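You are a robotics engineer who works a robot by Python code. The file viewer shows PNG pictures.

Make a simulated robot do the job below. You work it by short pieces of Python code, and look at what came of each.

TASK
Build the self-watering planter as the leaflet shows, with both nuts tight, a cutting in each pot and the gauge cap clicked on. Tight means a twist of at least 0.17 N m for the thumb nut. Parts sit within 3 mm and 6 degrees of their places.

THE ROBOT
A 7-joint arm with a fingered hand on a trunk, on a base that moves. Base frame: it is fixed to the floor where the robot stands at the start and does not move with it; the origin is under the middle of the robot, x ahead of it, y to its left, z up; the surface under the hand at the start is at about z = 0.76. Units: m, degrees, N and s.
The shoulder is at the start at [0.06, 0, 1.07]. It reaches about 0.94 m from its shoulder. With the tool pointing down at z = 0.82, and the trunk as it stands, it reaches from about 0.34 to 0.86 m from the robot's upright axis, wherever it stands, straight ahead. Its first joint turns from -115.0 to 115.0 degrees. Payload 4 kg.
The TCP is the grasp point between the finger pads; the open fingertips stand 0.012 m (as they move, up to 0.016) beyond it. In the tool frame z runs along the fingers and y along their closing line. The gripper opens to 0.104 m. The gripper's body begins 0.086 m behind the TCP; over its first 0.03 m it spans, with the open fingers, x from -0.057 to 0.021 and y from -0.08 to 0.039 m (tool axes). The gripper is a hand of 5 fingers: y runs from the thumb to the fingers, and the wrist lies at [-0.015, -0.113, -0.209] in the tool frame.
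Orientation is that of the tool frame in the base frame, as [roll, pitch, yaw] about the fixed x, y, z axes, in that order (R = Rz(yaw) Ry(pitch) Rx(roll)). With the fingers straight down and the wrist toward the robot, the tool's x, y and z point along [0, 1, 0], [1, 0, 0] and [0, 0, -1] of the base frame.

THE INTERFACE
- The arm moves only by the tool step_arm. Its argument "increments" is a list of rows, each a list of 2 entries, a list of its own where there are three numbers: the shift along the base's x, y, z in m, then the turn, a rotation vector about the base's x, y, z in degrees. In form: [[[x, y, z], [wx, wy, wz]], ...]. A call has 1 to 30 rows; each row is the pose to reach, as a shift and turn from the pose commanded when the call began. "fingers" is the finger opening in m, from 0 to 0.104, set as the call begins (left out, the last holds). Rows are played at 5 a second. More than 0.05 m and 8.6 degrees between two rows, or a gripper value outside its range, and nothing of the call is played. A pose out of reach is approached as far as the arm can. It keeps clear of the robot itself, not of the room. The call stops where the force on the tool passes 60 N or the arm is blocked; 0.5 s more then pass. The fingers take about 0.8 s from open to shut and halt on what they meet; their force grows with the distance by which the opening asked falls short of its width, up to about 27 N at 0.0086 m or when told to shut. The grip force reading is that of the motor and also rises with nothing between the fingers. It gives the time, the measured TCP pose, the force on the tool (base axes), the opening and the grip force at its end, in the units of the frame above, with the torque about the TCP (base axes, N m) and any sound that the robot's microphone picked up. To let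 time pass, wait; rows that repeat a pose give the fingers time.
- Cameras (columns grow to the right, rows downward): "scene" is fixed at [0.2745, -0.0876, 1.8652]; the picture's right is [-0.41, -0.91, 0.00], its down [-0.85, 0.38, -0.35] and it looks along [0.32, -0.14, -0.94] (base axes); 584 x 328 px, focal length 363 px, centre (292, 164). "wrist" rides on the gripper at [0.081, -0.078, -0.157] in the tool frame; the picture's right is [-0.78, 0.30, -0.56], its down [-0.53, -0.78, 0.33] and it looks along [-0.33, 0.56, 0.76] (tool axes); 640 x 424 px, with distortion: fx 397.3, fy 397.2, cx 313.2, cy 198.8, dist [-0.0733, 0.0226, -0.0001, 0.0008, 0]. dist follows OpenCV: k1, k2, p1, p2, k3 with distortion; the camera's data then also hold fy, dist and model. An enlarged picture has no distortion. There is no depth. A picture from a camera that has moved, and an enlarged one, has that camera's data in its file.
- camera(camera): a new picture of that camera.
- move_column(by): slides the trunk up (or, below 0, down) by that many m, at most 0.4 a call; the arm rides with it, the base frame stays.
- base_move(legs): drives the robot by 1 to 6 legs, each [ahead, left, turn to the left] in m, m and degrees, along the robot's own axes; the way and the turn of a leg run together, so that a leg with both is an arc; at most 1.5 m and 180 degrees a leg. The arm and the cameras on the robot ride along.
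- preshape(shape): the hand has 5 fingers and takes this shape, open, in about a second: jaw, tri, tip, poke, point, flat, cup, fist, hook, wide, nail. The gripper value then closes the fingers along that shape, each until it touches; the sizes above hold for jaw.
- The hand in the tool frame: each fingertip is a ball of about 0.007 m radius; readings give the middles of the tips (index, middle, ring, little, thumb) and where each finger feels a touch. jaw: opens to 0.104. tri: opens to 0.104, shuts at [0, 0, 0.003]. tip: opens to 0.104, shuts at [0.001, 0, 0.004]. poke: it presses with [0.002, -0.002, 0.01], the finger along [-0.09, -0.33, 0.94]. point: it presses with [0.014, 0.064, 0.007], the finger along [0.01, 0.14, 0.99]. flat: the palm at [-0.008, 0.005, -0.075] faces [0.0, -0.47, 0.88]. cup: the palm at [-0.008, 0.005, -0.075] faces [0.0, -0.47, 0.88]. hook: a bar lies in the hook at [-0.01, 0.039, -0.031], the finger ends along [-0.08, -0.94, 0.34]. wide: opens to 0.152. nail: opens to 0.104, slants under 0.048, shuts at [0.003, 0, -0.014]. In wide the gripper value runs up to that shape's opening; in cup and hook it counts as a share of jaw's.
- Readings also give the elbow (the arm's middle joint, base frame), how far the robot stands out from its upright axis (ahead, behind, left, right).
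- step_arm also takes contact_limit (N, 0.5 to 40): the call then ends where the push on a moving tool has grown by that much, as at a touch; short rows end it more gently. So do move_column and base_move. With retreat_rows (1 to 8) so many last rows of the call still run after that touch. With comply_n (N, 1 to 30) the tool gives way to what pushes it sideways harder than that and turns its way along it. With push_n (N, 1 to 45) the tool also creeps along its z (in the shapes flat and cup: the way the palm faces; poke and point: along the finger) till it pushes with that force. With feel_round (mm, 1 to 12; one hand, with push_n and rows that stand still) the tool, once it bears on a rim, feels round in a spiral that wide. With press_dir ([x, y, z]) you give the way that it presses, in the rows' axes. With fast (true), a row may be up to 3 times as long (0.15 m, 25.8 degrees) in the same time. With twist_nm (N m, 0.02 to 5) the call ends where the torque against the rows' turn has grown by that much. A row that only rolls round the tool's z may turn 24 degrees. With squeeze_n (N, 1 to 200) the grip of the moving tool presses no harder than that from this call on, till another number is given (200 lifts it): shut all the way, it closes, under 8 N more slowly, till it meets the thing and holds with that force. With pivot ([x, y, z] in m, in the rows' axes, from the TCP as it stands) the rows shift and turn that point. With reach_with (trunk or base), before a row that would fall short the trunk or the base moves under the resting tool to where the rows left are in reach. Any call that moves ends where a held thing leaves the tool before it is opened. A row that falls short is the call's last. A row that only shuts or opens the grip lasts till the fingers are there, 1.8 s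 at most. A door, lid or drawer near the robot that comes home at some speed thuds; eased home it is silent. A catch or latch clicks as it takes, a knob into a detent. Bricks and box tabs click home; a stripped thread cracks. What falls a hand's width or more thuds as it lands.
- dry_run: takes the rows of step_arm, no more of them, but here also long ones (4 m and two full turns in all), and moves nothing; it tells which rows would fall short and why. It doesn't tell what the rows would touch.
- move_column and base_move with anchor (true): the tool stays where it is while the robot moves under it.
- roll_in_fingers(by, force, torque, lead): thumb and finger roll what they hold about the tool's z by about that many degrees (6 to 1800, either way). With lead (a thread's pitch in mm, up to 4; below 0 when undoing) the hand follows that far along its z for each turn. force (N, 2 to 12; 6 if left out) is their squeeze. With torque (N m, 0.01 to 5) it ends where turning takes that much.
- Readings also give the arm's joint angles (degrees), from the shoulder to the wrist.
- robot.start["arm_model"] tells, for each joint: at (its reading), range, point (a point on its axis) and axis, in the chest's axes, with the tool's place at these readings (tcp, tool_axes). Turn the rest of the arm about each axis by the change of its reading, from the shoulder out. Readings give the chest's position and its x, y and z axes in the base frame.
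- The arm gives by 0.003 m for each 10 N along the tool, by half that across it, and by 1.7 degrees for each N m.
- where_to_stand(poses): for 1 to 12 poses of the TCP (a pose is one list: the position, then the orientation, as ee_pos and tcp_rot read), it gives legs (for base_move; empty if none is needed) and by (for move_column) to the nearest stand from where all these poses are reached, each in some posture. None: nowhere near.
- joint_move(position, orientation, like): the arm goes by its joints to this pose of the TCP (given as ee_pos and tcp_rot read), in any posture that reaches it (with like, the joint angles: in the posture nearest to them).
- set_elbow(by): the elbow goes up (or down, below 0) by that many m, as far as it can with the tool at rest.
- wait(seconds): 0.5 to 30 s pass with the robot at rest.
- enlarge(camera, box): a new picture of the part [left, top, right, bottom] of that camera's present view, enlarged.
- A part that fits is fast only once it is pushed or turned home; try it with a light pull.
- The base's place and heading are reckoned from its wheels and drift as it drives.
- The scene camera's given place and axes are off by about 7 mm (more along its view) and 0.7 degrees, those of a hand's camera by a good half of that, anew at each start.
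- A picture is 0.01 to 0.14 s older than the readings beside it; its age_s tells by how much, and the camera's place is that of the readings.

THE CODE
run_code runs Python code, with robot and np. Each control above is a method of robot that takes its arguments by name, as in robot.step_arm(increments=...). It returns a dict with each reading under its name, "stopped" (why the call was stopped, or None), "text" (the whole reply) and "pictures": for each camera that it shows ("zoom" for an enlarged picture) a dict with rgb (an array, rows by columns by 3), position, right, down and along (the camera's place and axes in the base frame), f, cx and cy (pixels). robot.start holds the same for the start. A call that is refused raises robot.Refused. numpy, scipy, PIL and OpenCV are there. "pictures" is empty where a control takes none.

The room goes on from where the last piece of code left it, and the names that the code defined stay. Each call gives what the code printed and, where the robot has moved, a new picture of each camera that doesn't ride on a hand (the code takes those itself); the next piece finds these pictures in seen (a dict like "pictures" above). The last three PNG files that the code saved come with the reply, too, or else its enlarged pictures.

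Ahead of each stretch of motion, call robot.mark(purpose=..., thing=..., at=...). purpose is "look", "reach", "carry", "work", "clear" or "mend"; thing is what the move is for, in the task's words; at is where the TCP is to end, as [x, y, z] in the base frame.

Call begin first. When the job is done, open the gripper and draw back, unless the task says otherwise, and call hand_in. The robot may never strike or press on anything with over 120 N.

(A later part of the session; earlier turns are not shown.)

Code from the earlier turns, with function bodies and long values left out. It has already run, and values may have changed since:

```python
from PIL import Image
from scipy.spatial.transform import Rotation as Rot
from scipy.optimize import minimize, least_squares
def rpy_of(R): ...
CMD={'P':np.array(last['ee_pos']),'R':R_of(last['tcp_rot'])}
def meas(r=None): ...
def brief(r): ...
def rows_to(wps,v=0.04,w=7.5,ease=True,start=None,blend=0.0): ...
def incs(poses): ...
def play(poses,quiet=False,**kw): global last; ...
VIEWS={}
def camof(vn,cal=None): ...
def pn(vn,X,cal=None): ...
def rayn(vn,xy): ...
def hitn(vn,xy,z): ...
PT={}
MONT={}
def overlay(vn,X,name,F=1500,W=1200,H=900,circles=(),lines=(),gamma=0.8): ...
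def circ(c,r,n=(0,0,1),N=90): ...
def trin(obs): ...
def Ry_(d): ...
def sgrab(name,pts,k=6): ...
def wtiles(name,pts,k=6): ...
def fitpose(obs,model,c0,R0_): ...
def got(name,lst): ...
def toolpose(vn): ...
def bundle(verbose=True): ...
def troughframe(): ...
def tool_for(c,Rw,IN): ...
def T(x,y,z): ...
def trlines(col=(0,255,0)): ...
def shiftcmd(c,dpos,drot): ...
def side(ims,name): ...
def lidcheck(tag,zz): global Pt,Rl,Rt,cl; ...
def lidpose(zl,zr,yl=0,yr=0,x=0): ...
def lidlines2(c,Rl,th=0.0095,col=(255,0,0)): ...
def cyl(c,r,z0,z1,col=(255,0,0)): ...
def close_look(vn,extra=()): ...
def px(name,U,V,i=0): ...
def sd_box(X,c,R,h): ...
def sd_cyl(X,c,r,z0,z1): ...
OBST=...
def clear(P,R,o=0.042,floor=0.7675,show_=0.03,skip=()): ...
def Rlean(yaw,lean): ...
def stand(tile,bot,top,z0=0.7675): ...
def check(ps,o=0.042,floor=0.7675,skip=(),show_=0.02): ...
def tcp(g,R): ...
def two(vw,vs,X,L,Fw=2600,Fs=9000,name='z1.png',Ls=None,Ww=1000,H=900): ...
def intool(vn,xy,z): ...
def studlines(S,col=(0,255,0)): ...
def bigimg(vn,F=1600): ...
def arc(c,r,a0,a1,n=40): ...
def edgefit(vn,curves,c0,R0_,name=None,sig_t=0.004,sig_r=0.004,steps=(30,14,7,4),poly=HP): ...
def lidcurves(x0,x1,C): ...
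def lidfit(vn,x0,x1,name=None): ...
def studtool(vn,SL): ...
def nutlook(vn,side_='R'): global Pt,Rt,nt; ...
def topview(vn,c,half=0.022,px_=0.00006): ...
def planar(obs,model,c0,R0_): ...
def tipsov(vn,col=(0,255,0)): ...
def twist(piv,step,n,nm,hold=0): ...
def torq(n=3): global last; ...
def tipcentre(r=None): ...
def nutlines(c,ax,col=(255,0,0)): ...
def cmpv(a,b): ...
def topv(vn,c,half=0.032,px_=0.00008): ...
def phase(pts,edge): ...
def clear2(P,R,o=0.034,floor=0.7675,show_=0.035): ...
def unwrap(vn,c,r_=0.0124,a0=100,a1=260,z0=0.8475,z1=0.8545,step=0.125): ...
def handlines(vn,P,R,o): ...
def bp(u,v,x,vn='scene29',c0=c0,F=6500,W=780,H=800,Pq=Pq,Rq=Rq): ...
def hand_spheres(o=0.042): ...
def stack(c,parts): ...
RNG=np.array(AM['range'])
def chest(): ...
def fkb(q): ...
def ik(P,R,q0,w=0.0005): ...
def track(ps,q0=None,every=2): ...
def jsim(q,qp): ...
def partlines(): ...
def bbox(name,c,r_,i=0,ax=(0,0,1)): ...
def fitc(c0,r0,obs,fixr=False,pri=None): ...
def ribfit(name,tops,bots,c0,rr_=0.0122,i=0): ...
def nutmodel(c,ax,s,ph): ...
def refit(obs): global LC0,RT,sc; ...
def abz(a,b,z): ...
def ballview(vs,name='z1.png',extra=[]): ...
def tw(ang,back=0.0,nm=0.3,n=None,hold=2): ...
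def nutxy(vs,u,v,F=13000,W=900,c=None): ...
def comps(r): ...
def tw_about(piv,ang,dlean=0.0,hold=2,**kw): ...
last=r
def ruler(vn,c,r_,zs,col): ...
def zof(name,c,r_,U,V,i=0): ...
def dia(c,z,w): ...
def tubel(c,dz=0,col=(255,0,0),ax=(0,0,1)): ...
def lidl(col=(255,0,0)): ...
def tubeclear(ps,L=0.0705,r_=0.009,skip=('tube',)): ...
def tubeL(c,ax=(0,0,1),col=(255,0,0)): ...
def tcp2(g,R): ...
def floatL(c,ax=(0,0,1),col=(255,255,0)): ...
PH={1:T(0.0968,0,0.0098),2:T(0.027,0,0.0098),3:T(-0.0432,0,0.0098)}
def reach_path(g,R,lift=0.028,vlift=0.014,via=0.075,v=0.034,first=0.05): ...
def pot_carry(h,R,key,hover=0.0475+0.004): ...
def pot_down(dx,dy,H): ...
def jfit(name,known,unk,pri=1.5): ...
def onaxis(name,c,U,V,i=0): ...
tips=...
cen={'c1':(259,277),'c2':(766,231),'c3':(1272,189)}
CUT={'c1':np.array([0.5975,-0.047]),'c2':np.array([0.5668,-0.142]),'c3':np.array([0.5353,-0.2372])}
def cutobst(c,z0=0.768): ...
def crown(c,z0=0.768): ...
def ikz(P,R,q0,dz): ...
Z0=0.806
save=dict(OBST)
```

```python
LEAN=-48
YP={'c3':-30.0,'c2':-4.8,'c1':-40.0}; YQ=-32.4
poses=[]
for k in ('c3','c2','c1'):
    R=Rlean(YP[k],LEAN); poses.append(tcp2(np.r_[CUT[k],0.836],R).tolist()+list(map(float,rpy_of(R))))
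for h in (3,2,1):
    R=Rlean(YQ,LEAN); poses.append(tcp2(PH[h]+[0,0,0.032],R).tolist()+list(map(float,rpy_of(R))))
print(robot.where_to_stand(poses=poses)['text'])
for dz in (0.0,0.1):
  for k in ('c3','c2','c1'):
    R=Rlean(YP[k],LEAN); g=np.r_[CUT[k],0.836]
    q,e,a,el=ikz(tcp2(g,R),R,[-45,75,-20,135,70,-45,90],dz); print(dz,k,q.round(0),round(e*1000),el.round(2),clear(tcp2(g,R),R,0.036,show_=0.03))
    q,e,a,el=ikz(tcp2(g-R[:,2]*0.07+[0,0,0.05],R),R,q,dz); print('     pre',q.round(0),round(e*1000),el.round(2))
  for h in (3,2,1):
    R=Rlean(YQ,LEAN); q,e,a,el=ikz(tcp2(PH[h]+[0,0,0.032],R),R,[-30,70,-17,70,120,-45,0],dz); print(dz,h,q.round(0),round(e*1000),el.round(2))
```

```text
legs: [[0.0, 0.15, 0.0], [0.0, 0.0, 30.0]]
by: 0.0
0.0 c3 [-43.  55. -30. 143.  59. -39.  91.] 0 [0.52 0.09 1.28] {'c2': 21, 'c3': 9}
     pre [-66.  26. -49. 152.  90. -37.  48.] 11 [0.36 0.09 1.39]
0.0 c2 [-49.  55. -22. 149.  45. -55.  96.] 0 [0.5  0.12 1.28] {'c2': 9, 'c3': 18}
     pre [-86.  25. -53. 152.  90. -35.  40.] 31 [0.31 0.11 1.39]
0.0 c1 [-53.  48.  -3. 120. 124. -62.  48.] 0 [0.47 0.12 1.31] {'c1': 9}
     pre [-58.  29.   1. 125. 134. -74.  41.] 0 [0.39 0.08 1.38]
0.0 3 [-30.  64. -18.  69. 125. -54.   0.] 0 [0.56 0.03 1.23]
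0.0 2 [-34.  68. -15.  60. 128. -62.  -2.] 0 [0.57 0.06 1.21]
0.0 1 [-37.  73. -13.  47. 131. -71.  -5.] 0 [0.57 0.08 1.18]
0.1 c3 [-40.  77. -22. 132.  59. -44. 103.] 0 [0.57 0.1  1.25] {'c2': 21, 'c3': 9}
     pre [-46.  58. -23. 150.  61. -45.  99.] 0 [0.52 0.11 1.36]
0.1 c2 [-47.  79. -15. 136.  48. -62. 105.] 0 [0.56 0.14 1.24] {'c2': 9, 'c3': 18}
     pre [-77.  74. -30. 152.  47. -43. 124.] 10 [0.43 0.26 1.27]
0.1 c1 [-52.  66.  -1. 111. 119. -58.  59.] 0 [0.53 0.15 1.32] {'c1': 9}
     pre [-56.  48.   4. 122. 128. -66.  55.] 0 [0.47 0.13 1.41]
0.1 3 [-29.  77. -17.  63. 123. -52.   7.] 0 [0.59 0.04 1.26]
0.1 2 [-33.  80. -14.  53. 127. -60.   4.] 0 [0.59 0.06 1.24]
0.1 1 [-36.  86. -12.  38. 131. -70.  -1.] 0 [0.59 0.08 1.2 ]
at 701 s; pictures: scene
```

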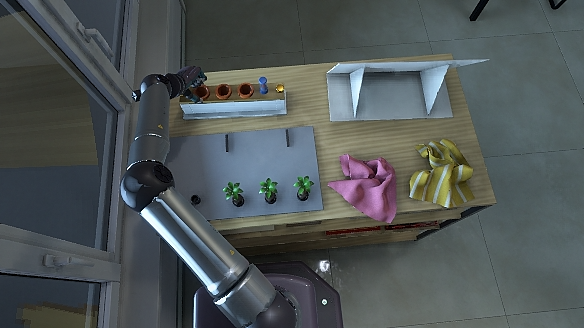

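```python
def wts(P,R):
    r=robot.where_to_stand(poses=[np.array(P).tolist()+list(map(float,rpy_of(R)))]); return r['text'].replace('\n',' ')
for k in ('c3','c2','c1'):
    for yaw in (-65,-50,-40,-30,-15,-5,25,55):
        R=Rlean(yaw,LEAN); g=np.r_[CUT[k],0.836]
        print(k,yaw,wts(tcp2(g,R),R),'| pre',wts(tcp2(g-R[:,2]*0.055,R),R),'| up',wts(tcp2(g+[0,0,0.06],R),R))
for h in (3,2,1):
    for yaw in (-40,-32,-20,-5):
        R=Rlean(yaw,LEAN); print(h,yaw,wts(tcp2(PH[h]+[0,0,0.032],R),R),wts(tcp2(PH[h]+[0,0,0.095],R),R))
```

```text
c3 -65 legs: [] by: 0.0 | pre legs: [] by: 0.0 | up legs: [] by: 0.0
c3 -50 legs: [] by: 0.0 | pre legs: [] by: 0.0 | up legs: [] by: 0.0
c3 -40 legs: [] by: 0.0 | pre legs: [] by: 0.1 | up legs: [] by: 0.0
c3 -30 legs: [] by: 0.0 | pre legs: [] by: 0.1 | up legs: [] by: 0.1
c3 -15 legs: [] by: 0.1 | pre legs: [] by: 0.2 | up legs: [] by: 0.1
c3 -5 legs: [] by: 0.1 | pre legs: [] by: 0.2 | up legs: [[-0.075, 0.0, 0.0]] by: 0.0
c3 25 legs: [] by: 0.0 | pre legs: [] by: 0.0 | up legs: [] by: 0.1
c3 55 legs: [] by: 0.0 | pre legs: [] by: 0.0 | up legs: [] by: 0.0
c2 -65 legs: [] by: 0.0 | pre legs: [] by: 0.0 | up legs: [] by: 0.0
c2 -50 legs: [] by: 0.0 | pre legs: [] by: 0.0 | up legs: [] by: 0.0
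c2 -40 legs: [] by: 0.0 | pre legs: [] by: 0.0 | up legs: [] by: 0.0
c2 -30 legs: [] by: 0.0 | pre legs: [] by: 0.0 | up legs: [] by: 0.0
c2 -15 legs: [] by: 0.0 | pre legs: [[-0.075, 0.0, 0.0]] by: 0.0 | up legs: [] by: 0.1
c2 -5 legs: [] by: 0.1 | pre legs: [] by: 0.2 | up legs: [[-0.075, 0.0, 0.0]] by: 0.0
c2 25 legs: [[-0.075, 0.0, 0.0]] by: 0.0 | pre legs: [] by: 0.2 | up legs: [[-0.075, 0.0, 0.0]] by: 0.0
c2 55 legs: [] by: 0.0 | pre legs: [] by: 0.0 | up legs: [] by: 0.0
c1 -65 legs: [] by: 0.0 | pre legs: [] by: 0.0 | up legs: [] by: 0.0
c1 -50 legs: [] by: 0.0 | pre legs: [] by: 0.0 | up legs: [] by: 0.0
c1 -40 legs: [] by: 0.0 | pre legs: [] by: 0.0 | up legs: [] by: 0.0
c1 -30 legs: [] by: 0.0 | pre legs: [] by: 0.0 | up legs: [] by: 0.0
c1 -15 legs: [] by: 0.0 | pre legs: [] by: -0.1 | up legs: [] by: 0.0
c1 -5 legs: [] by: -0.1 | pre legs: [[-0.075, 0.0, 0.0]] by: 0.0 | up legs: [] by: 0.0
c1 25 legs: [[-0.075, 0.0, 0.0]] by: 0.0 | pre legs: [] by: 0.2 | up legs: [[-0.075, 0.0, 0.0]] by: 0.0
c1 55 legs: [] by: 0.0 | pre legs: [] by: 0.1 | up legs: [] by: 0.1
3 -40 legs: [[0.0, 0.15, 0.0]] by: 0.0 legs: [[0.0, 0.15, 0.0]] by: 0.0
3 -32 legs: [[0.0, 0.075, 0.0]] by: 0.0 legs: [[0.0, 0.075, 0.0]] by: 0.0
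3 -20 legs: [] by: 0.0 legs: [] by: 0.0
3 -5 legs: [] by: 0.0 legs: [] by: 0.0
2 -40 legs: [[0.0, 0.15, 0.0]] by: 0.0 legs: [[0.0, 0.15, 0.0]] by: 0.0
2 -32 legs: [[0.0, 0.15, 0.0]] by: 0.0 legs: [[0.0, 0.15, 0.0]] by: 0.0
2 -20 legs: [[0.0, 0.075, 0.0]] by: 0.0 legs: [] by: 0.0
2 -5 legs: [] by: 0.0 legs: [] by: 0.0
1 -40 legs: [[0.0, 0.15, 0.0]] by: 0.0 legs: [[0.0, 0.15, 0.0]] by: 0.0
1 -32 legs: [[0.0, 0.15, 0.0]] by: 0.0 legs: [[0.0, 0.15, 0.0]] by: 0.0
1 -20 legs: [[0.0, 0.15, 0.0]] by: 0.0 legs: [[0.0, 0.075, 0.0]] by: 0.0
1 -5 legs: [] by: 0.0 legs: [] by: 0.0
at 701 s; pictures: scene
```

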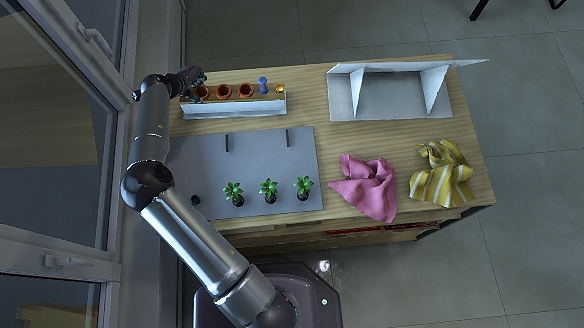

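```python
for h,yaw in ((3,-32),(3,-20),(1,-32),(1,-15)):
    R=Rlean(yaw,LEAN); Pe=tcp2(PH[h]+[0,0,0.09],R)
    pp=rows_to([(CMD['P']+[0,0,0.1],CMD['R']),(Pe,R)],v=0.05,w=12,ease=False)
    print(h,yaw,len(pp)); print(robot.dry_run(increments=incs(pp))['text']); print()
print(robot.start['arm_model'])
```

```text
3 -32 12
every row is in reach
fingertips at the last pose, as now bent (base frame): [[0.895, -0.225, 0.93], [0.867, -0.17, 0.967], [0.854, -0.16, 0.959], [0.845, -0.153, 0.952], [0.926, -0.173, 0.931]]

3 -20 12
every row is in reach
fingertips at the last pose, as now bent (base frame): [[0.9, -0.227, 0.93], [0.862, -0.18, 0.967], [0.847, -0.173, 0.959], [0.837, -0.167, 0.952], [0.92, -0.171, 0.931]]

1 -32 12
every row is in reach
fingertips at the last pose, as now bent (base frame): [[0.944, -0.093, 0.93], [0.916, -0.039, 0.967], [0.903, -0.029, 0.959], [0.894, -0.022, 0.952], [0.975, -0.042, 0.931]]

1 -15 11
every row is in reach
fingertips at the last pose, as now bent (base frame): [[0.952, -0.097, 0.93], [0.91, -0.053, 0.967], [0.894, -0.048, 0.959], [0.884, -0.043, 0.952], [0.967, -0.039, 0.931]]

{'at': [107.5, 24.26, 71.82, 113.38, 2.79, 30.04, -45.33], 'range': [[-112.0, 112.0], [-18.0, 155.0], [-147.0, 147.0], [2.0, 152.0], [-164.0, 164.0], [-115.0, 115.0], [-172.0, 172.0]], 'point': [[0.0595, 0.0003, -0.0999], [0.0595, 0.0004, 0.0001], [0.0465, -0.0408, 0.0959], [0.0161, -0.1367, 0.3193], [0.106, -0.1765, 0.2656], [0.297, -0.2612, 0.1516], [0.3391, -0.2612, 0.0957]], 'axis': [[0.0005, -0.0003, -1.0], [0.9537, -0.3007, 0.0005], [-0.124, -0.3916, 0.9117], [0.5578, 0.7324, 0.3904], [0.8025, -0.3559, -0.479], [0.5675, 0.7032, 0.4283], [0.6023, 0.0, -0.7982]], 'slides': [False, False, False, False, False, False, False], 'tcp': [0.4106, -0.2462, -0.0576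], 'tool_axes': [[-0.0003, 1.0, -0.0002], [1.0, 0.0003, 0.0007], [0.0007, -0.0002, -1.0]]}
at 701 s; pictures: scene
```

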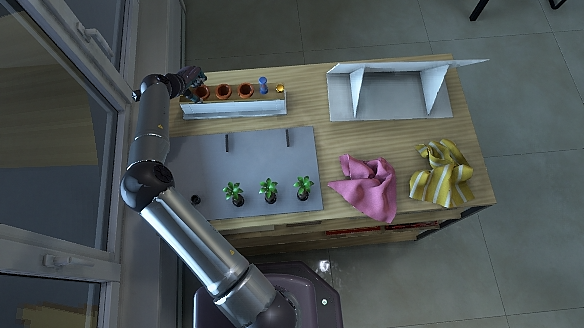

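```python
save=dict(OBST)
for k,yaws in (('c1',(-40,-35)),('c2',(-65,-60)),('c3',(-90,-85,-45,-35))):
  for yaw in yaws:
    R=Rlean(yaw,LEAN); g=np.r_[CUT[k],0.836]
    q,e,a,el=ikz(tcp2(g,R),R,[-45,55,-10,120,120,-60,50],0); print(k,yaw,q.round(0),round(e*1000),el.round(2),clear(tcp2(g,R),R,0.036,show_=0.04))
    q2,e,a,el=ikz(tcp2(g-R[:,2]*0.06,R),R,q,0); print('     pre',q2.round(0),round(e*1000),el.round(2))
    q2,e,a,el=ikz(tcp2(g+[0,0,0.06],R),R,q,0); print('     up',q2.round(0),round(e*1000),el.round(2))
  del OBST[k]
OBST.update(save)
# unflipped family at the pots
for h in (3,1):
    R=Rlean(-32,LEAN); Pe=tcp2(PH[h]+[0,0,0.09],R)
    pp=rows_to([(CMD['P']+[0,0,0.1],CMD['R']),(Pe,R)],v=0.05,w=6,ease=False); track(pp,every=6)
```

```text
c1 -40 [-53.  48.  -3. 120. 124. -62.  49.] 0 [0.47 0.12 1.31] {'c1': 9}
     pre [-57.  40.   1. 124. 130. -68.  48.] 0 [0.43 0.11 1.34]
     up [-53.  37.  -3. 122. 127. -67.  41.] 0 [0.43 0.09 1.36]
c1 -35 [-53.  48.  -3. 123. 119. -60.  51.] 0 [0.47 0.12 1.31] {'c1': 9, 'c2': 38}
     pre [-57.  39.   1. 127. 126. -66.  49.] 0 [0.43 0.11 1.35]
     up [-53.  36.  -3. 126. 122. -65.  42.] 0 [0.43 0.09 1.36]
c2 -65 [-42.  50. -10. 116. 137. -62.  43.] 0 [0.5  0.08 1.3 ] {'c2': 9}
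     pre [-46.  42.  -7. 119. 141. -69.  43.] 0 [0.46 0.08 1.34]
     up [-42.  39. -11. 119. 138. -68.  38.] 0 [0.46 0.06 1.35]
c2 -60 [-43.  49. -10. 119. 132. -59.  45.] 0 [0.5  0.08 1.31] {'c2': 9}
     pre [-47.  41.  -6. 123. 137. -66.  45.] 0 [0.46 0.08 1.34]
     up [-43.  38. -10. 122. 133. -65.  39.] 0 [0.45 0.06 1.35]
c3 -90 [-27.  53. -17. 108. 149. -64.  35.] 0 [0.53 0.02 1.29] {'c3': 9}
     pre [-32.  46. -15. 111. 151. -71.  36.] 0 [0.5  0.03 1.32]
     up [-28.  43. -19. 111. 148. -70.  31.] 0 [0.49 0.01 1.33]
c3 -85 [-29.  52. -17. 111. 145. -61.  36.] 0 [0.53 0.02 1.29] {'c3': 9}
     pre [-33.  44. -15. 114. 147. -68.  37.] 0 [0.49 0.04 1.33]
     up [-30.  42. -19. 114. 144. -67.  32.] 0 [0.49 0.02 1.34]
c3 -45 [-36.  49. -20. 136.  92. -43.  65.] 0 [0.51 0.05 1.3 ] {'c3': 9}
     pre [-41.  38. -17. 143. 100. -47.  60.] 0 [0.46 0.06 1.35]
     up [-37.  34. -22. 139.  98. -46.  50.] 0 [0.44 0.03 1.37]
c3 -35 [-33.  50. -19. 141.  71. -46.  77.] 0 [0.52 0.04 1.3 ] {'c3': 9}
     pre [-38.  39. -17. 150.  78. -48.  73.] 0 [0.46 0.04 1.35]
     up [-34.  33. -22. 144.  78. -45.  60.] 0 [0.44 0.02 1.37]
0 [-39.  65. -35.  53.  -6.  41.  28.] dq 5.0 err 0 0 elbow [0.55 0.08 1.22]
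6 [-44.  59. -42.  65. -12.  36.  60.] dq 7.0 err 0 0 elbow [0.53 0.1  1.26]
12 [-49.  63. -50.  72. -16.  34. 103.] dq 7.0 err 0 0 elbow [0.52 0.13 1.24]
18 [-50.  68. -55.  72. -13.  40. 137.] dq 5.0 err 0 0 elbow [0.53 0.14 1.21]
21 [-49.  70. -56.  70.  -9.  45. 152.] dq 5.0 err 0 0 elbow [0.54 0.14 1.2 ]
0 [-39.  65. -35.  53.  -6.  41.  28.] dq 5.0 err 0 0 elbow [0.55 0.08 1.22]
6 [-45.  61. -41.  60. -12.  40.  62.] dq 8.0 err 0 0 elbow [0.53 0.11 1.25]
12 [-51.  66. -47.  62. -17.  45. 106.] dq 7.0 err 0 0 elbow [0.53 0.14 1.22]
18 [-52.  72. -49.  55. -15.  58. 142.] dq 6.0 err 0 0 elbow [0.53 0.15 1.19]
21 [-50.  75. -50.  49. -11.  66. 157.] dq 5.0 err 0 0 elbow [0.54 0.15 1.17]
at 701 s; pictures: none, as the robot has not moved
```

```python
RK=Rlean(-40,LEAN); gK=np.r_[CUT['c1'],0.836]
q_now=np.array(last['joint angles'])
for lift in (0.04,0.06):
  qs,e,a,el=ik(CMD['P']+[0,0,lift],CMD['R'],q_now)
  for back,up in ((0.07,0.05),(0.07,0.03),(0.07,0.0)):
    Ppre=tcp2(gK-RK[:,2]*back+[0,0,up],RK)
    qp,e,a,el=ik(Ppre,RK,np.array([-62,38,-10,125,138,-64,45.]))
    print(lift,back,up,Ppre.round(3),qp.round(0),el.round(2)); jsim(qs,qp)
qs,e,a,el=ik(CMD['P']+[0,0,0.05],CMD['R'],q_now)
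Ppre=tcp2(gK-RK[:,2]*0.07+[0,0,0.04],RK); qp,e,a,el=ik(Ppre,RK,np.array([-62,38,-10,125,138,-64,45.]))
for s in np.linspace(0,1,11):
    p,R_,_=fkb(qs+(qp-qs)*s); print(round(s,1),p.round(3),R_[:,2].round(2))
```

```text
0.04 0.07 0.05 [ 0.554 -0.013  0.935] [-66.  30.  -7. 125. 137. -72.  38.] [0.37 0.1  1.38]
dev 0.214 zmin 0.884 bmax 0.469 {'trough': 32, 'pot2': 54, 'pot3': 24, 'nutL': 16, 'c1': 27}
0.04 0.07 0.03 [ 0.554 -0.013  0.915] [-66.  33.  -7. 125. 136. -69.  41.] [0.39 0.11 1.37]
dev 0.211 zmin 0.879 bmax 0.469 {'trough': 27, 'pot2': 54, 'pot3': 22, 'nutL': 11, 'c1': 7}
0.04 0.07 0.0 [ 0.554 -0.013  0.885] [-65.  39.  -7. 124. 136. -65.  44.] [0.41 0.13 1.35]
dev 0.21 zmin 0.869 bmax 0.469 {'trough': 20, 'pot2': 54, 'pot3': 20, 'nutL': 4, 'c1': -6}
0.06 0.07 0.05 [ 0.554 -0.013  0.935] [-66.  30.  -7. 125. 137. -72.  38.] [0.37 0.1  1.38]
dev 0.215 zmin 0.901 bmax 0.472 {'pot3': 43, 'trough': 50, 'nutL': 33, 'c1': 28}
0.06 0.07 0.03 [ 0.554 -0.013  0.915] [-66.  33.  -7. 125. 136. -69.  41.] [0.39 0.11 1.37]
dev 0.213 zmin 0.896 bmax 0.472 {'pot3': 41, 'trough': 45, 'nutL': 28, 'c1': 7}
0.06 0.07 0.0 [ 0.554 -0.013  0.885] [-65.  39.  -7. 124. 136. -65.  44.] [0.41 0.13 1.35]
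dev 0.213 zmin 0.872 bmax 0.471 {'pot3': 39, 'trough': 38, 'nutL': 21, 'c1': -6}
0.0 [ 0.962 -0.065  0.904] [-0.13 -0.35 -0.93]
0.1 [0.967 0.014 0.89 ] [ 0.01 -0.06 -1.  ]
0.2 [0.968 0.081 0.897] [ 0.15  0.21 -0.97]
0.3 [0.964 0.126 0.914] [ 0.31  0.41 -0.86]
0.4 [0.953 0.147 0.933] [ 0.48  0.5  -0.72]
0.5 [0.929 0.145 0.944] [ 0.64  0.48 -0.6 ]
0.6 [0.89  0.125 0.944] [ 0.76  0.37 -0.53]
0.7 [0.832 0.094 0.935] [ 0.83  0.19 -0.53]
0.8 [0.754 0.058 0.923] [ 0.82 -0.03 -0.57]
0.9 [0.659 0.021 0.917] [ 0.73 -0.26 -0.63]
1.0 [ 0.554 -0.013  0.925] [ 0.57 -0.48 -0.67]
at 701 s; pictures: none, as the robot has not moved
```

```python
def jpath(q,qp,N=21): return [fkb(q+(qp-q)*s)[:2] for s in np.linspace(0,1,N)]
def plen(pp): Ps=np.array([p for p,_ in pp]); return np.linalg.norm(np.diff(Ps,axis=0),axis=1).sum(), np.linalg.norm(Ps[-1]-Ps[0])
def ik3(P,R,q0,j3):
    def f(q):
        p,r_,_=fkb(q); return np.r_[(p-P)*100,Rot.from_matrix(r_@R.T).as_rotvec()*20,(q[2]-j3)*0.01,(q-q0)*1e-5]
    s=least_squares(f,np.clip(q0,RNG[:,0]+.1,RNG[:,1]-.1),bounds=(RNG[:,0],RNG[:,1])); p,r_,pts=fkb(s.x)
    return s.x,np.linalg.norm(p-P),pts[3]
for W,yaw,lean in (((0.72,0.0,0.94),30,-10),((0.70,0.02,0.94),20,-25),((0.68,0.03,0.94),10,-30),((0.68,0.03,0.94),20,-35),((0.66,0.04,0.94),10,-35),((0.72,0.02,0.94),10,-40),((0.72,0.02,0.94),20,-40)):
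    R1=Rlean(yaw,lean); W=np.array(W)
    q1,e,el=ik3(W,R1,np.array([-80,45,-48,115,-20,20,120.]),-48)
    print(W,yaw,lean,q1.round(0),round(e*1000))
    for W2,y2,l2 in ((tcp2(gK-RK[:,2]*0.07+[0,0,0.045],RK),-40,-48),(np.array([0.62,0.03,0.945]),-15,-45)):
        for j3 in (-30,-10):
            q2,e,el=ik3(W2,Rlean(y2,l2),np.array([-62,38,-10,125,138,-44,45.]),j3)
            pp=jpath(q1,q2); print('      ',y2,q2.round(0),round(e*1000),np.round(plen(pp),3),check(pp,o=0.036,show_=0.04))
```

```text
[0.72 0.   0.94] 30 -10 [-73.  31. -48. 114. -23.  27.  98.] 0
       -40 [-85.  34. -30. 125. 146. -64.  29.] 0 [0.471 0.167] {'c1': 36}
       -40 [-68.  31. -10. 125. 137. -70.  38.] 0 [0.478 0.167] {'c1': 32}
       -15 [-86.  29. -30. 126. 128. -55.  21.] 0 [0.39  0.105] {}
       -15 [-68.  26. -10. 126. 121. -62.  27.] 0 [0.402 0.105] {}
[0.7  0.02 0.94] 20 -25 [-81.  29. -48. 123. -50.  23. 145.] 0
       -40 [-85.  34. -30. 125. 146. -64.  29.] 0 [0.495 0.15 ] {'c1': 39}
       -40 [-68.  31. -10. 125. 137. -70.  38.] 0 [0.511 0.15 ] {'c1': 35}
       -15 [-86.  29. -30. 126. 128. -55.  21.] 0 [0.414 0.081] {}
       -15 [-68.  26. -10. 126. 121. -62.  27.] 0 [0.436 0.081] {}
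[0.68 0.03 0.94] 10 -30 [-87.  30. -48. 124. -50.  30. 161.] 0
       -40 [-85.  34. -30. 125. 146. -64.  29.] 0 [0.522 0.133] {'c1': 39}
       -40 [-68.  31. -10. 125. 137. -70.  38.] 0 [0.537 0.133] {'c1': 34}
       -15 [-86.  29. -30. 126. 128. -55.  21.] 0 [0.445 0.06 ] {}
       -15 [-68.  26. -10. 126. 121. -62.  27.] 0 [0.468 0.06 ] {}
[0.68 0.03 0.94] 20 -35 [-100.   39.  -66.  131.  -62.    8.  172.] 0
       -40 [-85.  34. -30. 125. 146. -64.  29.] 0 [0.479 0.133] {'c1': 39}
       -40 [-68.  31. -10. 125. 137. -70.  38.] 0 [0.488 0.133] {'c1': 39}
       -15 [-86.  29. -30. 126. 128. -55.  21.] 0 [0.39 0.06] {}
       -15 [-68.  26. -10. 126. 121. -62.  27.] 0 [0.411 0.06 ] {}
[0.66 0.04 0.94] 10 -35 [-99.  33. -56. 129. -53.  26. 172.] 0
       -40 [-85.  34. -30. 125. 146. -64.  29.] 0 [0.514 0.119] {'c1': 39}
       -40 [-68.  31. -10. 125. 137. -70.  38.] 0 [0.529 0.119] {'c1': 35}
       -15 [-86.  29. -30. 126. 128. -55.  21.] 0 [0.437 0.042] {}
       -15 [-68.  26. -10. 126. 121. -62.  27.] 0 [0.462 0.042] {}
[0.72 0.02 0.94] 10 -40 [-93.  44. -61. 124. -51.  13. 172.] 0
       -40 [-85.  34. -30. 125. 146. -64.  29.] 0 [0.475 0.169] {'c1': 39}
       -40 [-68.  31. -10. 125. 137. -70.  38.] 0 [0.483 0.169] {'c1': 36}
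       -15 [-86.  29. -30. 126. 128. -55.  21.] 0 [0.393 0.101] {}
       -15 [-68.  26. -10. 126. 121. -62.  27.] 0 [0.411 0.101] {}
[0.72 0.02 0.94] 20 -40 [-81.  32. -48. 128.  75. -18.  30.] 0
       -40 [-85.  34. -30. 125. 146. -64.  29.] 0 [0.183 0.169] {'c1': 33}
       -40 [-68.  31. -10. 125. 137. -70.  38.] 0 [0.177 0.169] {'c1': 29}
       -15 [-86.  29. -30. 126. 128. -55.  21.] 0 [0.112 0.101] {}
       -15 [-68.  26. -10. 126. 121. -62.  27.] 0 [0.106 0.101] {}
at 701 s; pictures: none, as the robot has not moved
```

```python
qs,e,a,el=ik(CMD['P']+[0,0,0.05],CMD['R'],q_now)
for W,yaw,lean in (((0.78,-0.02,0.94),25,-48),((0.74,-0.01,0.94),25,-48),((0.74,-0.01,0.94),15,-48),((0.70,0.0,0.94),15,-48),((0.70,0.0,0.94),25,-48),((0.74,-0.01,0.94),35,-48)):
    R1=Rlean(yaw,lean); W=np.array(W)
    for j3 in (-45,-30,-15):
        q1,e,el=ik3(W,R1,np.array([-70,35,-38,120,60,-25,30.]),j3)
        pp=jpath(qs,q1); print(W,yaw,lean,q1.round(0),round(e*1000),np.round(plen(pp),3),min(p[2] for p,_ in pp).round(3),check(pp,o=0.036,show_=0.04))
```

```text
[ 0.78 -0.02  0.94] 25 -48 [-64.  39. -45. 124.  17. -23.  83.] 0 [0.21 0.19] 0.898 {'pot3': 35}
[ 0.78 -0.02  0.94] 25 -48 [-52.  33. -30. 124.  30. -27.  63.] 0 [0.217 0.19 ] 0.896 {'pot3': 33, 'nutL': 36}
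[ 0.78 -0.02  0.94] 25 -48 [-39.  30. -15. 124.  38. -31.  50.] 0 [0.222 0.19 ] 0.891 {'pot3': 26, 'nutL': 30, 'trough': 39}
[ 0.74 -0.01  0.94] 25 -48 [-69.  35. -45. 131.  24. -27.  77.] 0 [0.257 0.231] 0.898 {'pot3': 35, 'nutL': 38}
[ 0.74 -0.01  0.94] 25 -48 [-56.  29. -30. 131.  34. -31.  61.] 0 [0.262 0.231] 0.896 {'pot3': 33, 'nutL': 34}
[ 0.74 -0.01  0.94] 25 -48 [-42.  27. -15. 131.  39. -35.  51.] 0 [0.265 0.231] 0.891 {'pot3': 26, 'nutL': 29, 'trough': 39}
[ 0.74 -0.01  0.94] 15 -48 [-74.  36. -45. 128.  57. -24.  56.] 0 [0.308 0.231] 0.893 {'pot3': 32, 'nutL': 25}
[ 0.74 -0.01  0.94] 15 -48 [-61.  31. -30. 128.  61. -31.  46.] 0 [0.313 0.231] 0.894 {'pot3': 32, 'nutL': 26}
[ 0.74 -0.01  0.94] 15 -48 [-48.  28. -15. 128.  63. -37.  40.] 0 [0.313 0.231] 0.891 {'pot3': 29, 'nutL': 22, 'trough': 39}
[0.7  0.   0.94] 15 -48 [-80.  33. -45. 134.  60. -27.  55.] 0 [0.361 0.272] 0.894 {'pot3': 32, 'nutL': 26}
[0.7  0.   0.94] 15 -48 [-66.  28. -30. 134.  63. -35.  47.] 0 [0.364 0.272] 0.895 {'pot3': 32, 'nutL': 26}
[0.7  0.   0.94] 15 -48 [-53.  25. -15. 134.  64. -41.  43.] 0 [0.362 0.272] 0.891 {'pot3': 29, 'nutL': 22, 'trough': 39}
[0.7  0.   0.94] 25 -48 [-74.  31. -45. 137.  30. -30.  73.] 0 [0.308 0.272] 0.899 {'pot3': 35, 'nutL': 35}
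[0.7  0.   0.94] 25 -48 [-60.  26. -30. 137.  37. -35.  60.] 0 [0.312 0.272] 0.897 {'pot3': 33, 'nutL': 33}
[0.7  0.   0.94] 25 -48 [-46.  24. -15. 137.  42. -39.  52.] 0 [0.313 0.272] 0.89 {'pot3': 27, 'nutL': 28, 'trough': 39}
[ 0.74 -0.01  0.94] 35 -48 [-62.  34. -45. 132.  -3. -33.  91.] 0 [0.232 0.231] 0.904 {'pot3': 38}
[ 0.74 -0.01  0.94] 35 -48 [-49.  29. -30. 132.   7. -33.  75.] 0 [0.234 0.231] 0.901 {'pot3': 37}
[ 0.74 -0.01  0.94] 35 -48 [-36.  26. -15. 132.  14. -34.  63.] 0 [0.24  0.231] 0.892 {'pot3': 28}
at 701 s; pictures: none, as the robot has not moved
```

```python
P0,R0=CMD['P'].copy(),CMD['R'].copy()
pa=[(P0,R0)]*2+rows_to([(P0+[-0.005,0,0.06],R0)],v=0.02)
robot.mark(purpose='clear',thing='pot',at=pa[-1][0].tolist())
r=play(pa,fingers=0.068,squeeze_n=9)
W=np.array([0.78,-0.02,0.945]); R1=Rlean(25,-48)
q1,e,el=ik3(W,R1,np.array([-70,35,-38,120,60,-25,30.]),-38); qs=np.array(last['joint angles'])
pp=jpath(qs,q1); cc=check(pp,o=0.068,show_=0.05); print(q1.round(0),np.round(plen(pp),3),cc)
if not r['stopped'] and min(list(cc.values())+[99])>=20:
    robot.mark(purpose='reach',thing='cutting',at=tcp2(gK,RK).tolist())
    try:
        r=robot.joint_move(position=W.tolist(),orientation=list(map(float,rpy_of(R1))),like=q1.round(1).tolist()); last=r; brief(r)
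        CMD['P'],CMD['R']=(W.copy(),R1.copy()) if not r['stopped'] else meas(r)
    except robot.Refused as e: print('refused',e)
sgrab('scene112',[PH[1],PH[2],PH[3],PT['c1'],PT['c2'],PT['c3']])
Pt,Rt=close_look('a74',[PH[1],PH[2],PH[3]])
Image.fromarray(np.asarray(VIEWS['a74']['full']['rgb'])).resize((1280,848),Image.LANCZOS).save('z1.png')
```

```text
time_s=703.5 | stopped=None | ee_pos=[0.9576, -0.0668, 0.911] | tcp_rot=[179.8, 21.9, 69.4] | contact_force=[-0.2, 0.4, -0.5] | wrist_torque=[0.02, 0.0, 0.0] | grip_width=0.0707 | grip_force=0.1 | joint angles=[-39.4, 63.3, -34.0, 54.6, -6.9, 41.2, 28.1] {"joints allow a turn about the tool's z of": [50.0, -80.0]}
[-59.  35. -38. 124.  26. -24.  70.] [0.212 0.186] {'pot3': 43, 'nutL': 46}
time_s=706.1 | stopped=None | ee_pos=[0.7801, -0.0209, 0.9441] | tcp_rot=[-179.8, -48.0, 24.8] | contact_force=[-0.4, 0.5, 0.1] | wrist_torque=[-0.01, -0.02, -0.01] | grip_width=0.0707 | grip_force=0.0 | joint angles=[-57.6, 34.2, -36.7, 123.7, 26.7, -24.4, 68.7]
at 706 s; pictures: scene, z1.png
```

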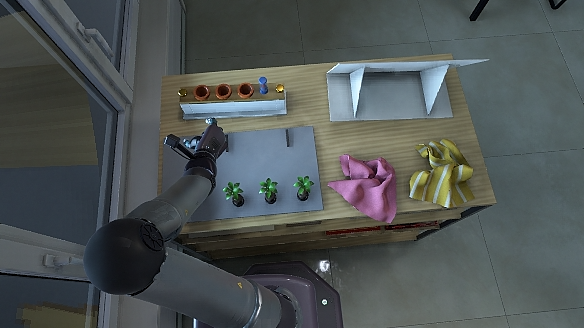

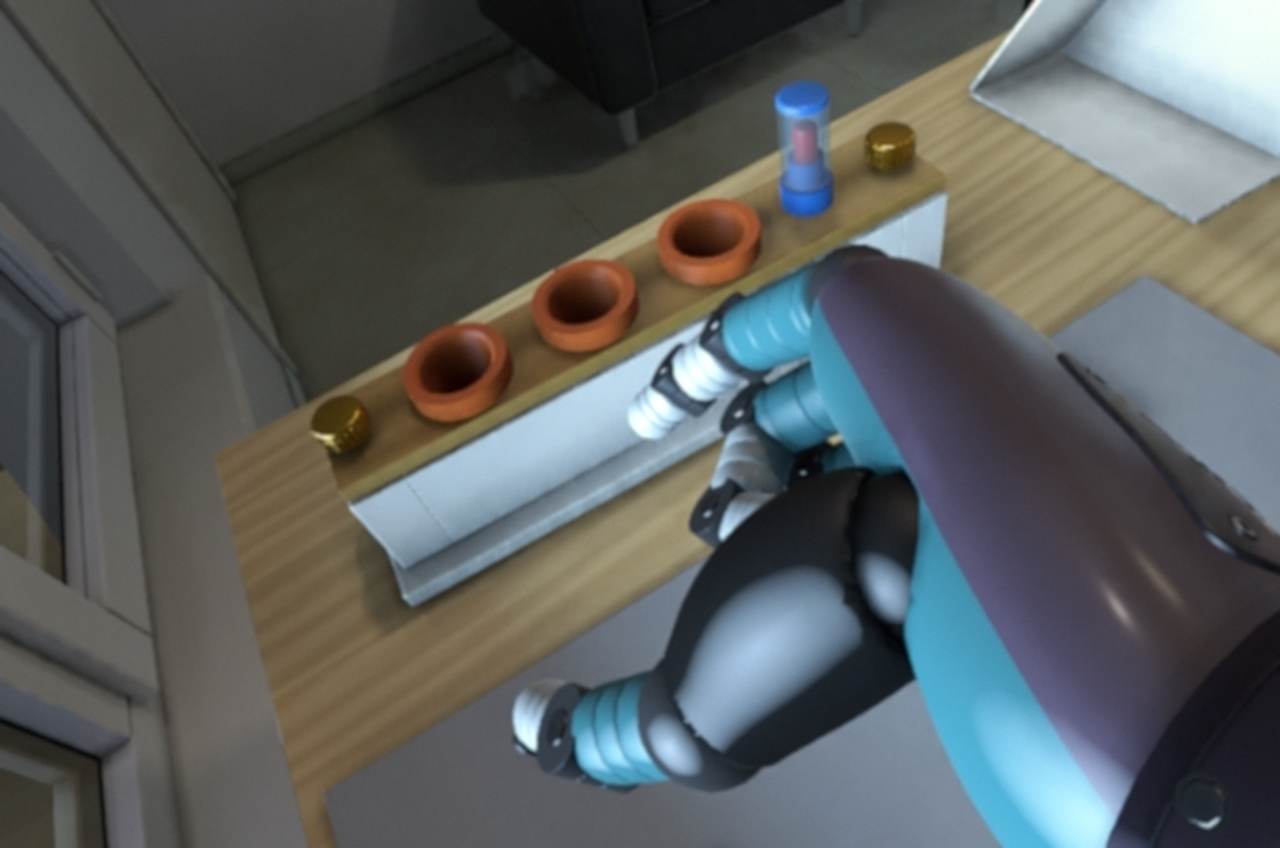

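```python
PINK=np.array([0.0005,-0.0025,0.0038])
def tcpk(g,R): return np.array(g,float)-R@PINK
zt=RK[:,2]
wps=[(tcpk([0.68,0.015,0.945],Rlean(-15,-48)),Rlean(-15,-48)),(tcpk([0.60,0.025,0.925],RK),RK),(tcpk(gK-zt*0.072+[0,0.008,0.005],RK),RK),(tcpk(gK-zt*0.045,RK),RK),(tcpk(gK-zt*0.016,RK),RK)]
pb=rows_to(wps,v=0.026,w=6.5,blend=0.7); pb+=[pb[-1]]
track(pb,every=2)
for p,R in pb: print((p+R@PINK).round(3),clear(p,R,0.04,show_=0.04))
RQ2=Rlean(YQ,LEAN)
pp=pb[::2]+[(tcpk(gK,RK),RK),(tcpk(gK+[0,0,0.05],RK),RK),(tcpk(gK+[0.05,0,0.10],RK),RK),(tcpk(PH[3]+[0,0,0.11],RQ2),RQ2),(tcpk(PH[3]+[0,0,0.032],RQ2),RQ2)]
print(robot.dry_run(increments=incs(pp))['text'])
```

```text
0 [-61.  34. -38. 124.  37. -24.  63.] dq 10.0 err 0 0 elbow [0.4  0.11 1.37]
2 [-70.  33. -36. 125.  79. -30.  36.] dq 20.0 err 0 0 elbow [0.38 0.12 1.37]
4 [-74.  32. -31. 123. 106. -42.  24.] dq 12.0 err 0 0 elbow [0.36 0.13 1.37]
6 [-77.  34. -27. 120. 123. -54.  22.] dq 8.0 err 0 0 elbow [0.36 0.14 1.37]
8 [-78.  36. -25. 117. 137. -63.  25.] dq 6.0 err 0 0 elbow [0.36 0.15 1.36]
10 [-79.  39. -23. 116. 145. -68.  29.] dq 3.0 err 0 0 elbow [0.36 0.16 1.35]
12 [-80.  41. -23. 123. 145. -61.  35.] dq 4.0 err 0 0 elbow [0.37 0.17 1.34]
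14 [-75.  48. -24. 122. 142. -53.  36.] dq 4.0 err 0 0 elbow [0.4  0.19 1.31]
16 [-74.  50. -25. 121. 141. -52.  36.] dq 0.0 err 0 0 elbow [0.41 0.19 1.3 ]
[ 0.774 -0.014  0.943] {}
[ 0.757 -0.009  0.943] {}
[ 0.741 -0.004  0.944] {}
[0.724 0.001 0.944] {}
[0.708 0.007 0.944] {}
[0.692 0.012 0.945] {}
[0.673 0.016 0.943] {}
[0.653 0.018 0.938] {}
[0.632 0.021 0.933] {'c1': 38}
[0.612 0.023 0.928] {'c1': 33}
[0.593 0.019 0.918] {'c1': 26}
[0.575 0.008 0.904] {'c1': 19}
[ 0.562 -0.005  0.889] {'c1': 20}
[ 0.568 -0.019  0.873] {'c1': 12}
[ 0.581 -0.033  0.855] {'c1': 11}
[ 0.588 -0.039  0.847] {'c1': 12}
[ 0.588 -0.039  0.847] {'c1': 12}
every row is in reach
fingertips at the last pose, as now bent (base frame): [[0.887, -0.235, 0.873], [0.873, -0.174, 0.902], [0.862, -0.162, 0.894], [0.852, -0.154, 0.89], [0.931, -0.164, 0.874]]
at 706 s; pictures: scene
```

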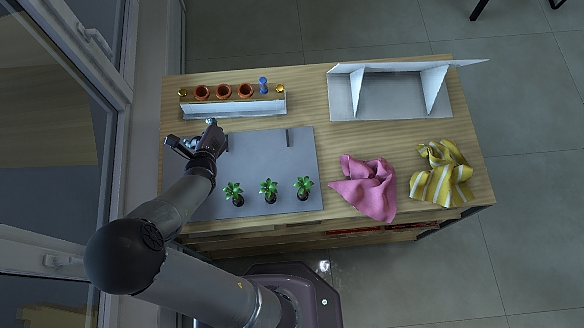

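```python
r=play(pb,fingers=0.04,squeeze_n=8)
Pt,Rt=close_look('a75',[gK,gK+[0,0,0.045],gK-[0,0,0.04]]); sgrab('scene113',[gK])
def cutL(c,z0=0.768,ax=(0,0,1),col=(255,255,0)):
    ax=np.array(ax,float); b=np.r_[c[:2],z0]
    return [(circ(b+ax*h,r_,ax,N=120),col) for r_,h in ((0.012,0),(0.0155,0.037),(0.0075,0.039),(0.006,0.09),(0.0015,0.114),(0.0301,0.113))]
two('a75','scene113',gK+[0,0,0.005],cutL(CUT['c1'])+tipsov('a75'),Fw=1600,Fs=6500)
print(Pt+Rt@PINK)
```

```text
time_s=709.8 | stopped=None | ee_pos=[0.5829, -0.039, 0.8499] | tcp_rot=[179.7, -48.2, -39.8] | contact_force=[0.7, -0.3, -0.2] | wrist_torque=[-0.02, -0.01, 0.02] | grip_width=0.0396 | grip_force=0.1 | joint angles=[-77.0, 50.6, -27.5, 121.0, 144.1, -51.0, 33.3] {"joints allow a turn about the tool's z of": [160.0, -60.0]}
[ 0.5867 -0.0388  0.8469]
at 710 s; pictures: scene, z1.png
```

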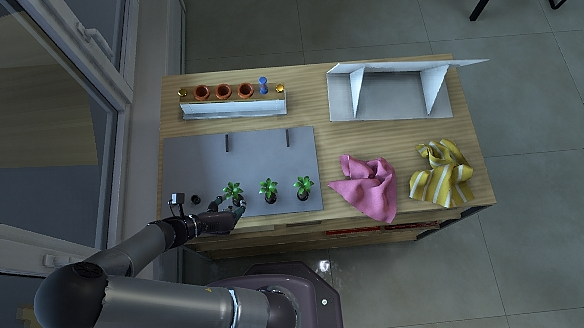

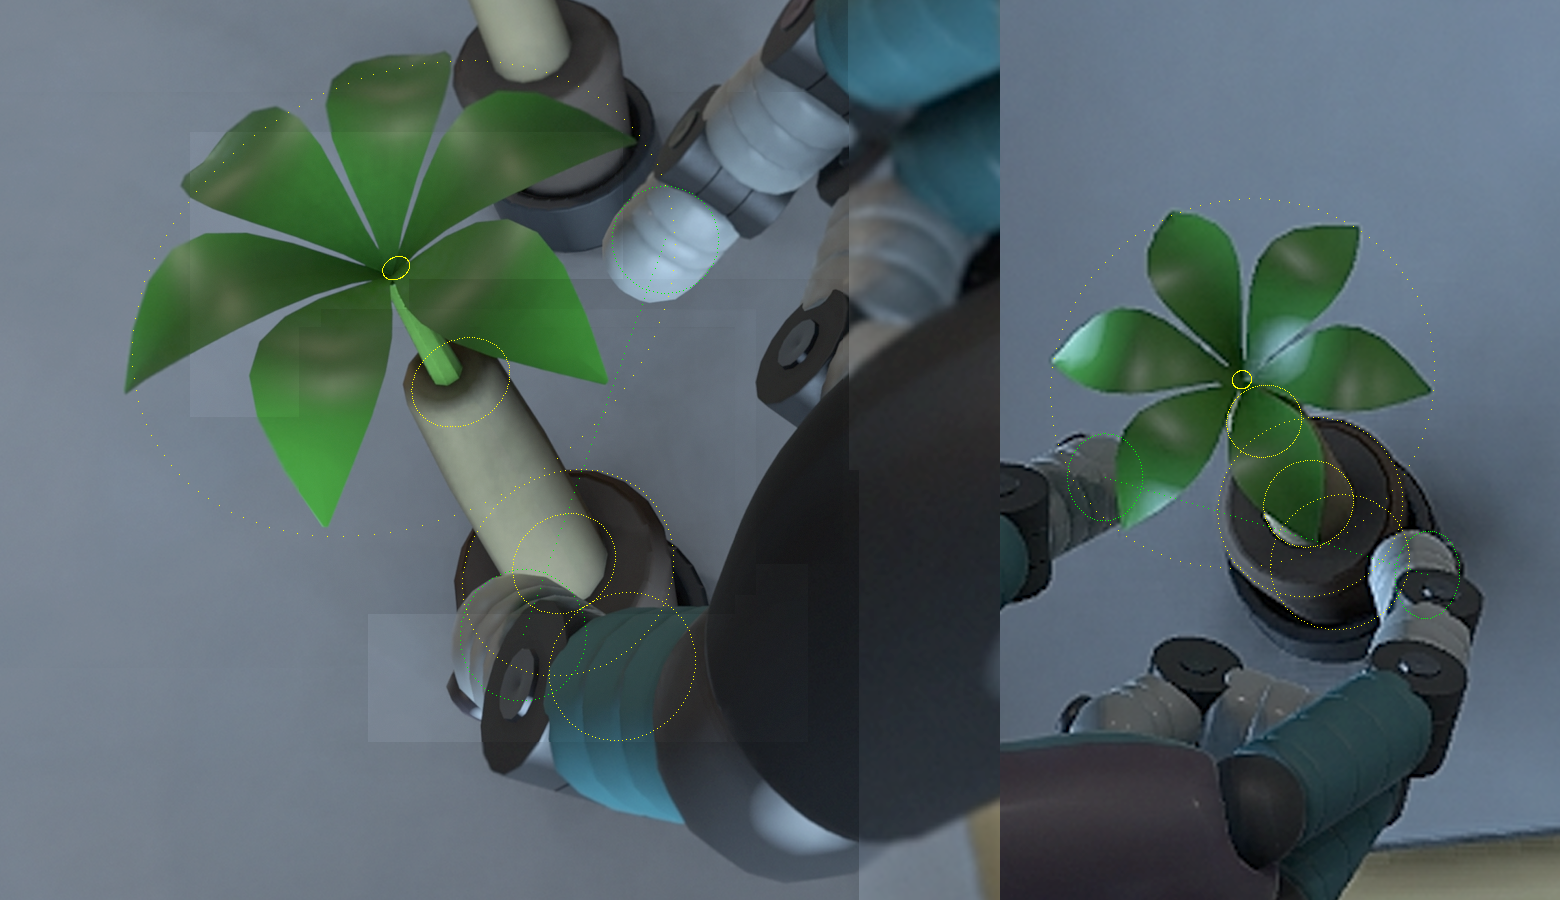

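```python
def cutfit(name,wt,st,wx=(),sx=(),c0=None,shift_pri=1.5,tilt_pri=None,extra=None):
    """wt/st: six leaf tips (None if hidden), clockwise from above. wx/sx: [(height over the plug's foot,(U,V))] axis points.
    Returns the axis point at the pinch height (0.068), the axis, the leaf direction mod 60 and the wrist shift."""
    def pr(i,X):
        vn,n0,xy,F,cx,cy=MONT[name][i]; return (pn(vn,X)-xy)*F+[cx,cy], np.linalg.norm(camof(vn)[0]-X)/F*1000
    def model(x):
        Q=Rot.from_rotvec([x[3],x[4],0]).as_matrix(); a=x[5]-np.radians(60)*np.arange(6)
        return x[:3]+np.c_[0.0301*np.cos(a),0.0301*np.sin(a),np.full(6,0.045)]@Q.T,Q[:,2]
    def f(x):
        tp,ax=model(x); out=[]
        for i,lst,ex in ((0,wt,wx),(1,st,sx)):
            t=x[6:9] if i==0 else 0
            for X,uv in zip(tp,lst):
                if uv is not None: q,s_=pr(i,X+t); out+=list((q-uv)*s_)
            for h,uv in ex: q,s_=pr(i,x[:3]+ax*(h-0.068)+t); out+=list((q-uv)*s_)
        if extra:
            for X,r_,b in extra:
                s_=pr(0,np.array(X))[1]; out+=list(np.nan_to_num((bbox(name,np.array(X)+x[6:9],r_,0)-np.array(b,float))*s_))
        return out+list(x[6:9]*1000/shift_pri*0.3)+list(np.degrees(x[3:5])*(0.3/tilt_pri if tilt_pri else 0.01))
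    best=min((least_squares(f,np.r_[c0,0,0,a0,0,0,0],x_scale=[.001]*3+[.02]*3+[.001]*3) for a0 in np.radians([0,90,180,270])),key=lambda s:s.cost)
    x=best.x; ax=model(x)[1]
    print('pinch-level axis',x[:3].round(4),'tilt',np.degrees(ax[:2]).round(1),'leaf',round(np.degrees(x[5])%60,1),'wrist shift',(x[6:]*1000).round(1),'rms',np.sqrt(np.mean(best.fun**2)).round(2),'max',np.abs(best.fun).max().round(1))
    return x[:3],ax,np.degrees(x[5])%60,x[6:9]
c,ax,lf,sh=cutfit('z1.png',[(450,53),(637,143),(606,383),(325,526),(125,393),(182,185)],[(1359,227),(1432,390),(1316,543),(1124,528),(1052,359),(1172,211)],wx=[(0.09,(447,379)),(0.114,(389,267))],sx=[(0.114,(1243,379))],c0=gK)
g=Pt+Rt@PINK; d=c+sh-g; yb=Rt[:,1]; fw=np.cross([0,0,1],yb); print(d*1000,'along y',d@yb*1000,'forward',d@fw*1000,fw)
print(Pt-CMD['P'],meas()[0]-CMD['P'],last['fingertips'])
```

```text
pinch-level axis [ 0.6216 -0.0613  0.8856] tilt [-42.9  16.6] leaf 41.0 wrist shift [ 4.8 20.7 -9.2] rms 7.21 max 21.4
[39.6367 -1.8641 29.4686] along y -24.064248031501222 forward 31.494540357222025 [ 0.7643 -0.6448  0.    ]
[-0.0016  0.0005  0.0002] [-0.0015  0.0002  0.001 ] [[-0.0003, 0.0279, 0.004], [-0.009, -0.0032, -0.0464], [-0.0246, -0.0074, -0.0547], [-0.0362, -0.008, -0.0616], [0.0006, -0.0271, 0.0031]]
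at 710 s; pictures: none, as the robot has not moved
```

```python
import io,contextlib
def cutfit_any(name,wt,st,**k):
    res=[]
    for s in range(6):
        buf=io.StringIO()
        with contextlib.redirect_stdout(buf): out=cutfit(name,wt,list(st[s:])+list(st[:s]),**k)
        txt=buf.getvalue(); res.append((float(txt.split('rms')[1].split()[0]),txt,out))
    b=min(res,key=lambda t:t[0]); print(b[1].strip()); return b[2]
c,ax,lf,sh=cutfit_any('z1.png',[(450,53),(637,143),(606,383),(325,526),(125,393),(182,185)],[(1359,227),(1432,390),(1316,543),(1124,528),(1052,359),(1172,211)],wx=[(0.09,(447,379)),(0.114,(389,267))],sx=[(0.114,(1243,379))],c0=gK)
g=Pt+Rt@PINK; d=c+sh-g; print(d*1000,'along y',d@yb*1000,'forward',d@fw*1000)
```

```text
pinch-level axis [ 0.5983 -0.046   0.8373] tilt [-0.4 -1.6] leaf 2.3 wrist shift [0.4 0.7 1. ] rms 0.62 max 2.1
[11.9476 -6.5194 -8.5633] along y -2.740856890833376 forward 13.334666291673235
at 710 s; pictures: none, as the robot has not moved
```

```python
P0=CMD['P'].copy(); P1=P0+fw*0.014-yb*0.001+[0,0,-0.0105]
r=play([(P0*0.6+P1*0.4,RK),(P0*0.15+P1*0.85,RK),(P1,RK),(P1,RK)],contact_limit=2.5)
Pt,Rt=close_look('a76',[gK,gK+[0,0,0.045],gK-[0,0,0.04]]); sgrab('scene114',[gK])
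two('a76','scene114',gK+[0,0,0.005],cutL(CUT['c1'])+tipsov('a76'),Fw=1600,Fs=6500)
print(Pt+Rt@PINK)
```

```text
time_s=711.1 | stopped=None | ee_pos=[0.5954, -0.0465, 0.8387] | tcp_rot=[179.8, -48.2, -39.9] | contact_force=[-0.4, 0.0, -0.3] | wrist_torque=[-0.02, 0.0, -0.01] | grip_width=0.0396 | grip_force=0.1 | joint angles=[-75.0, 52.9, -27.7, 119.4, 143.3, -49.4, 33.1] {"joints allow a turn about the tool's z of": [170.0, -60.0]}
[ 0.5978 -0.046   0.8368]
at 711 s; pictures: scene, z1.png
```

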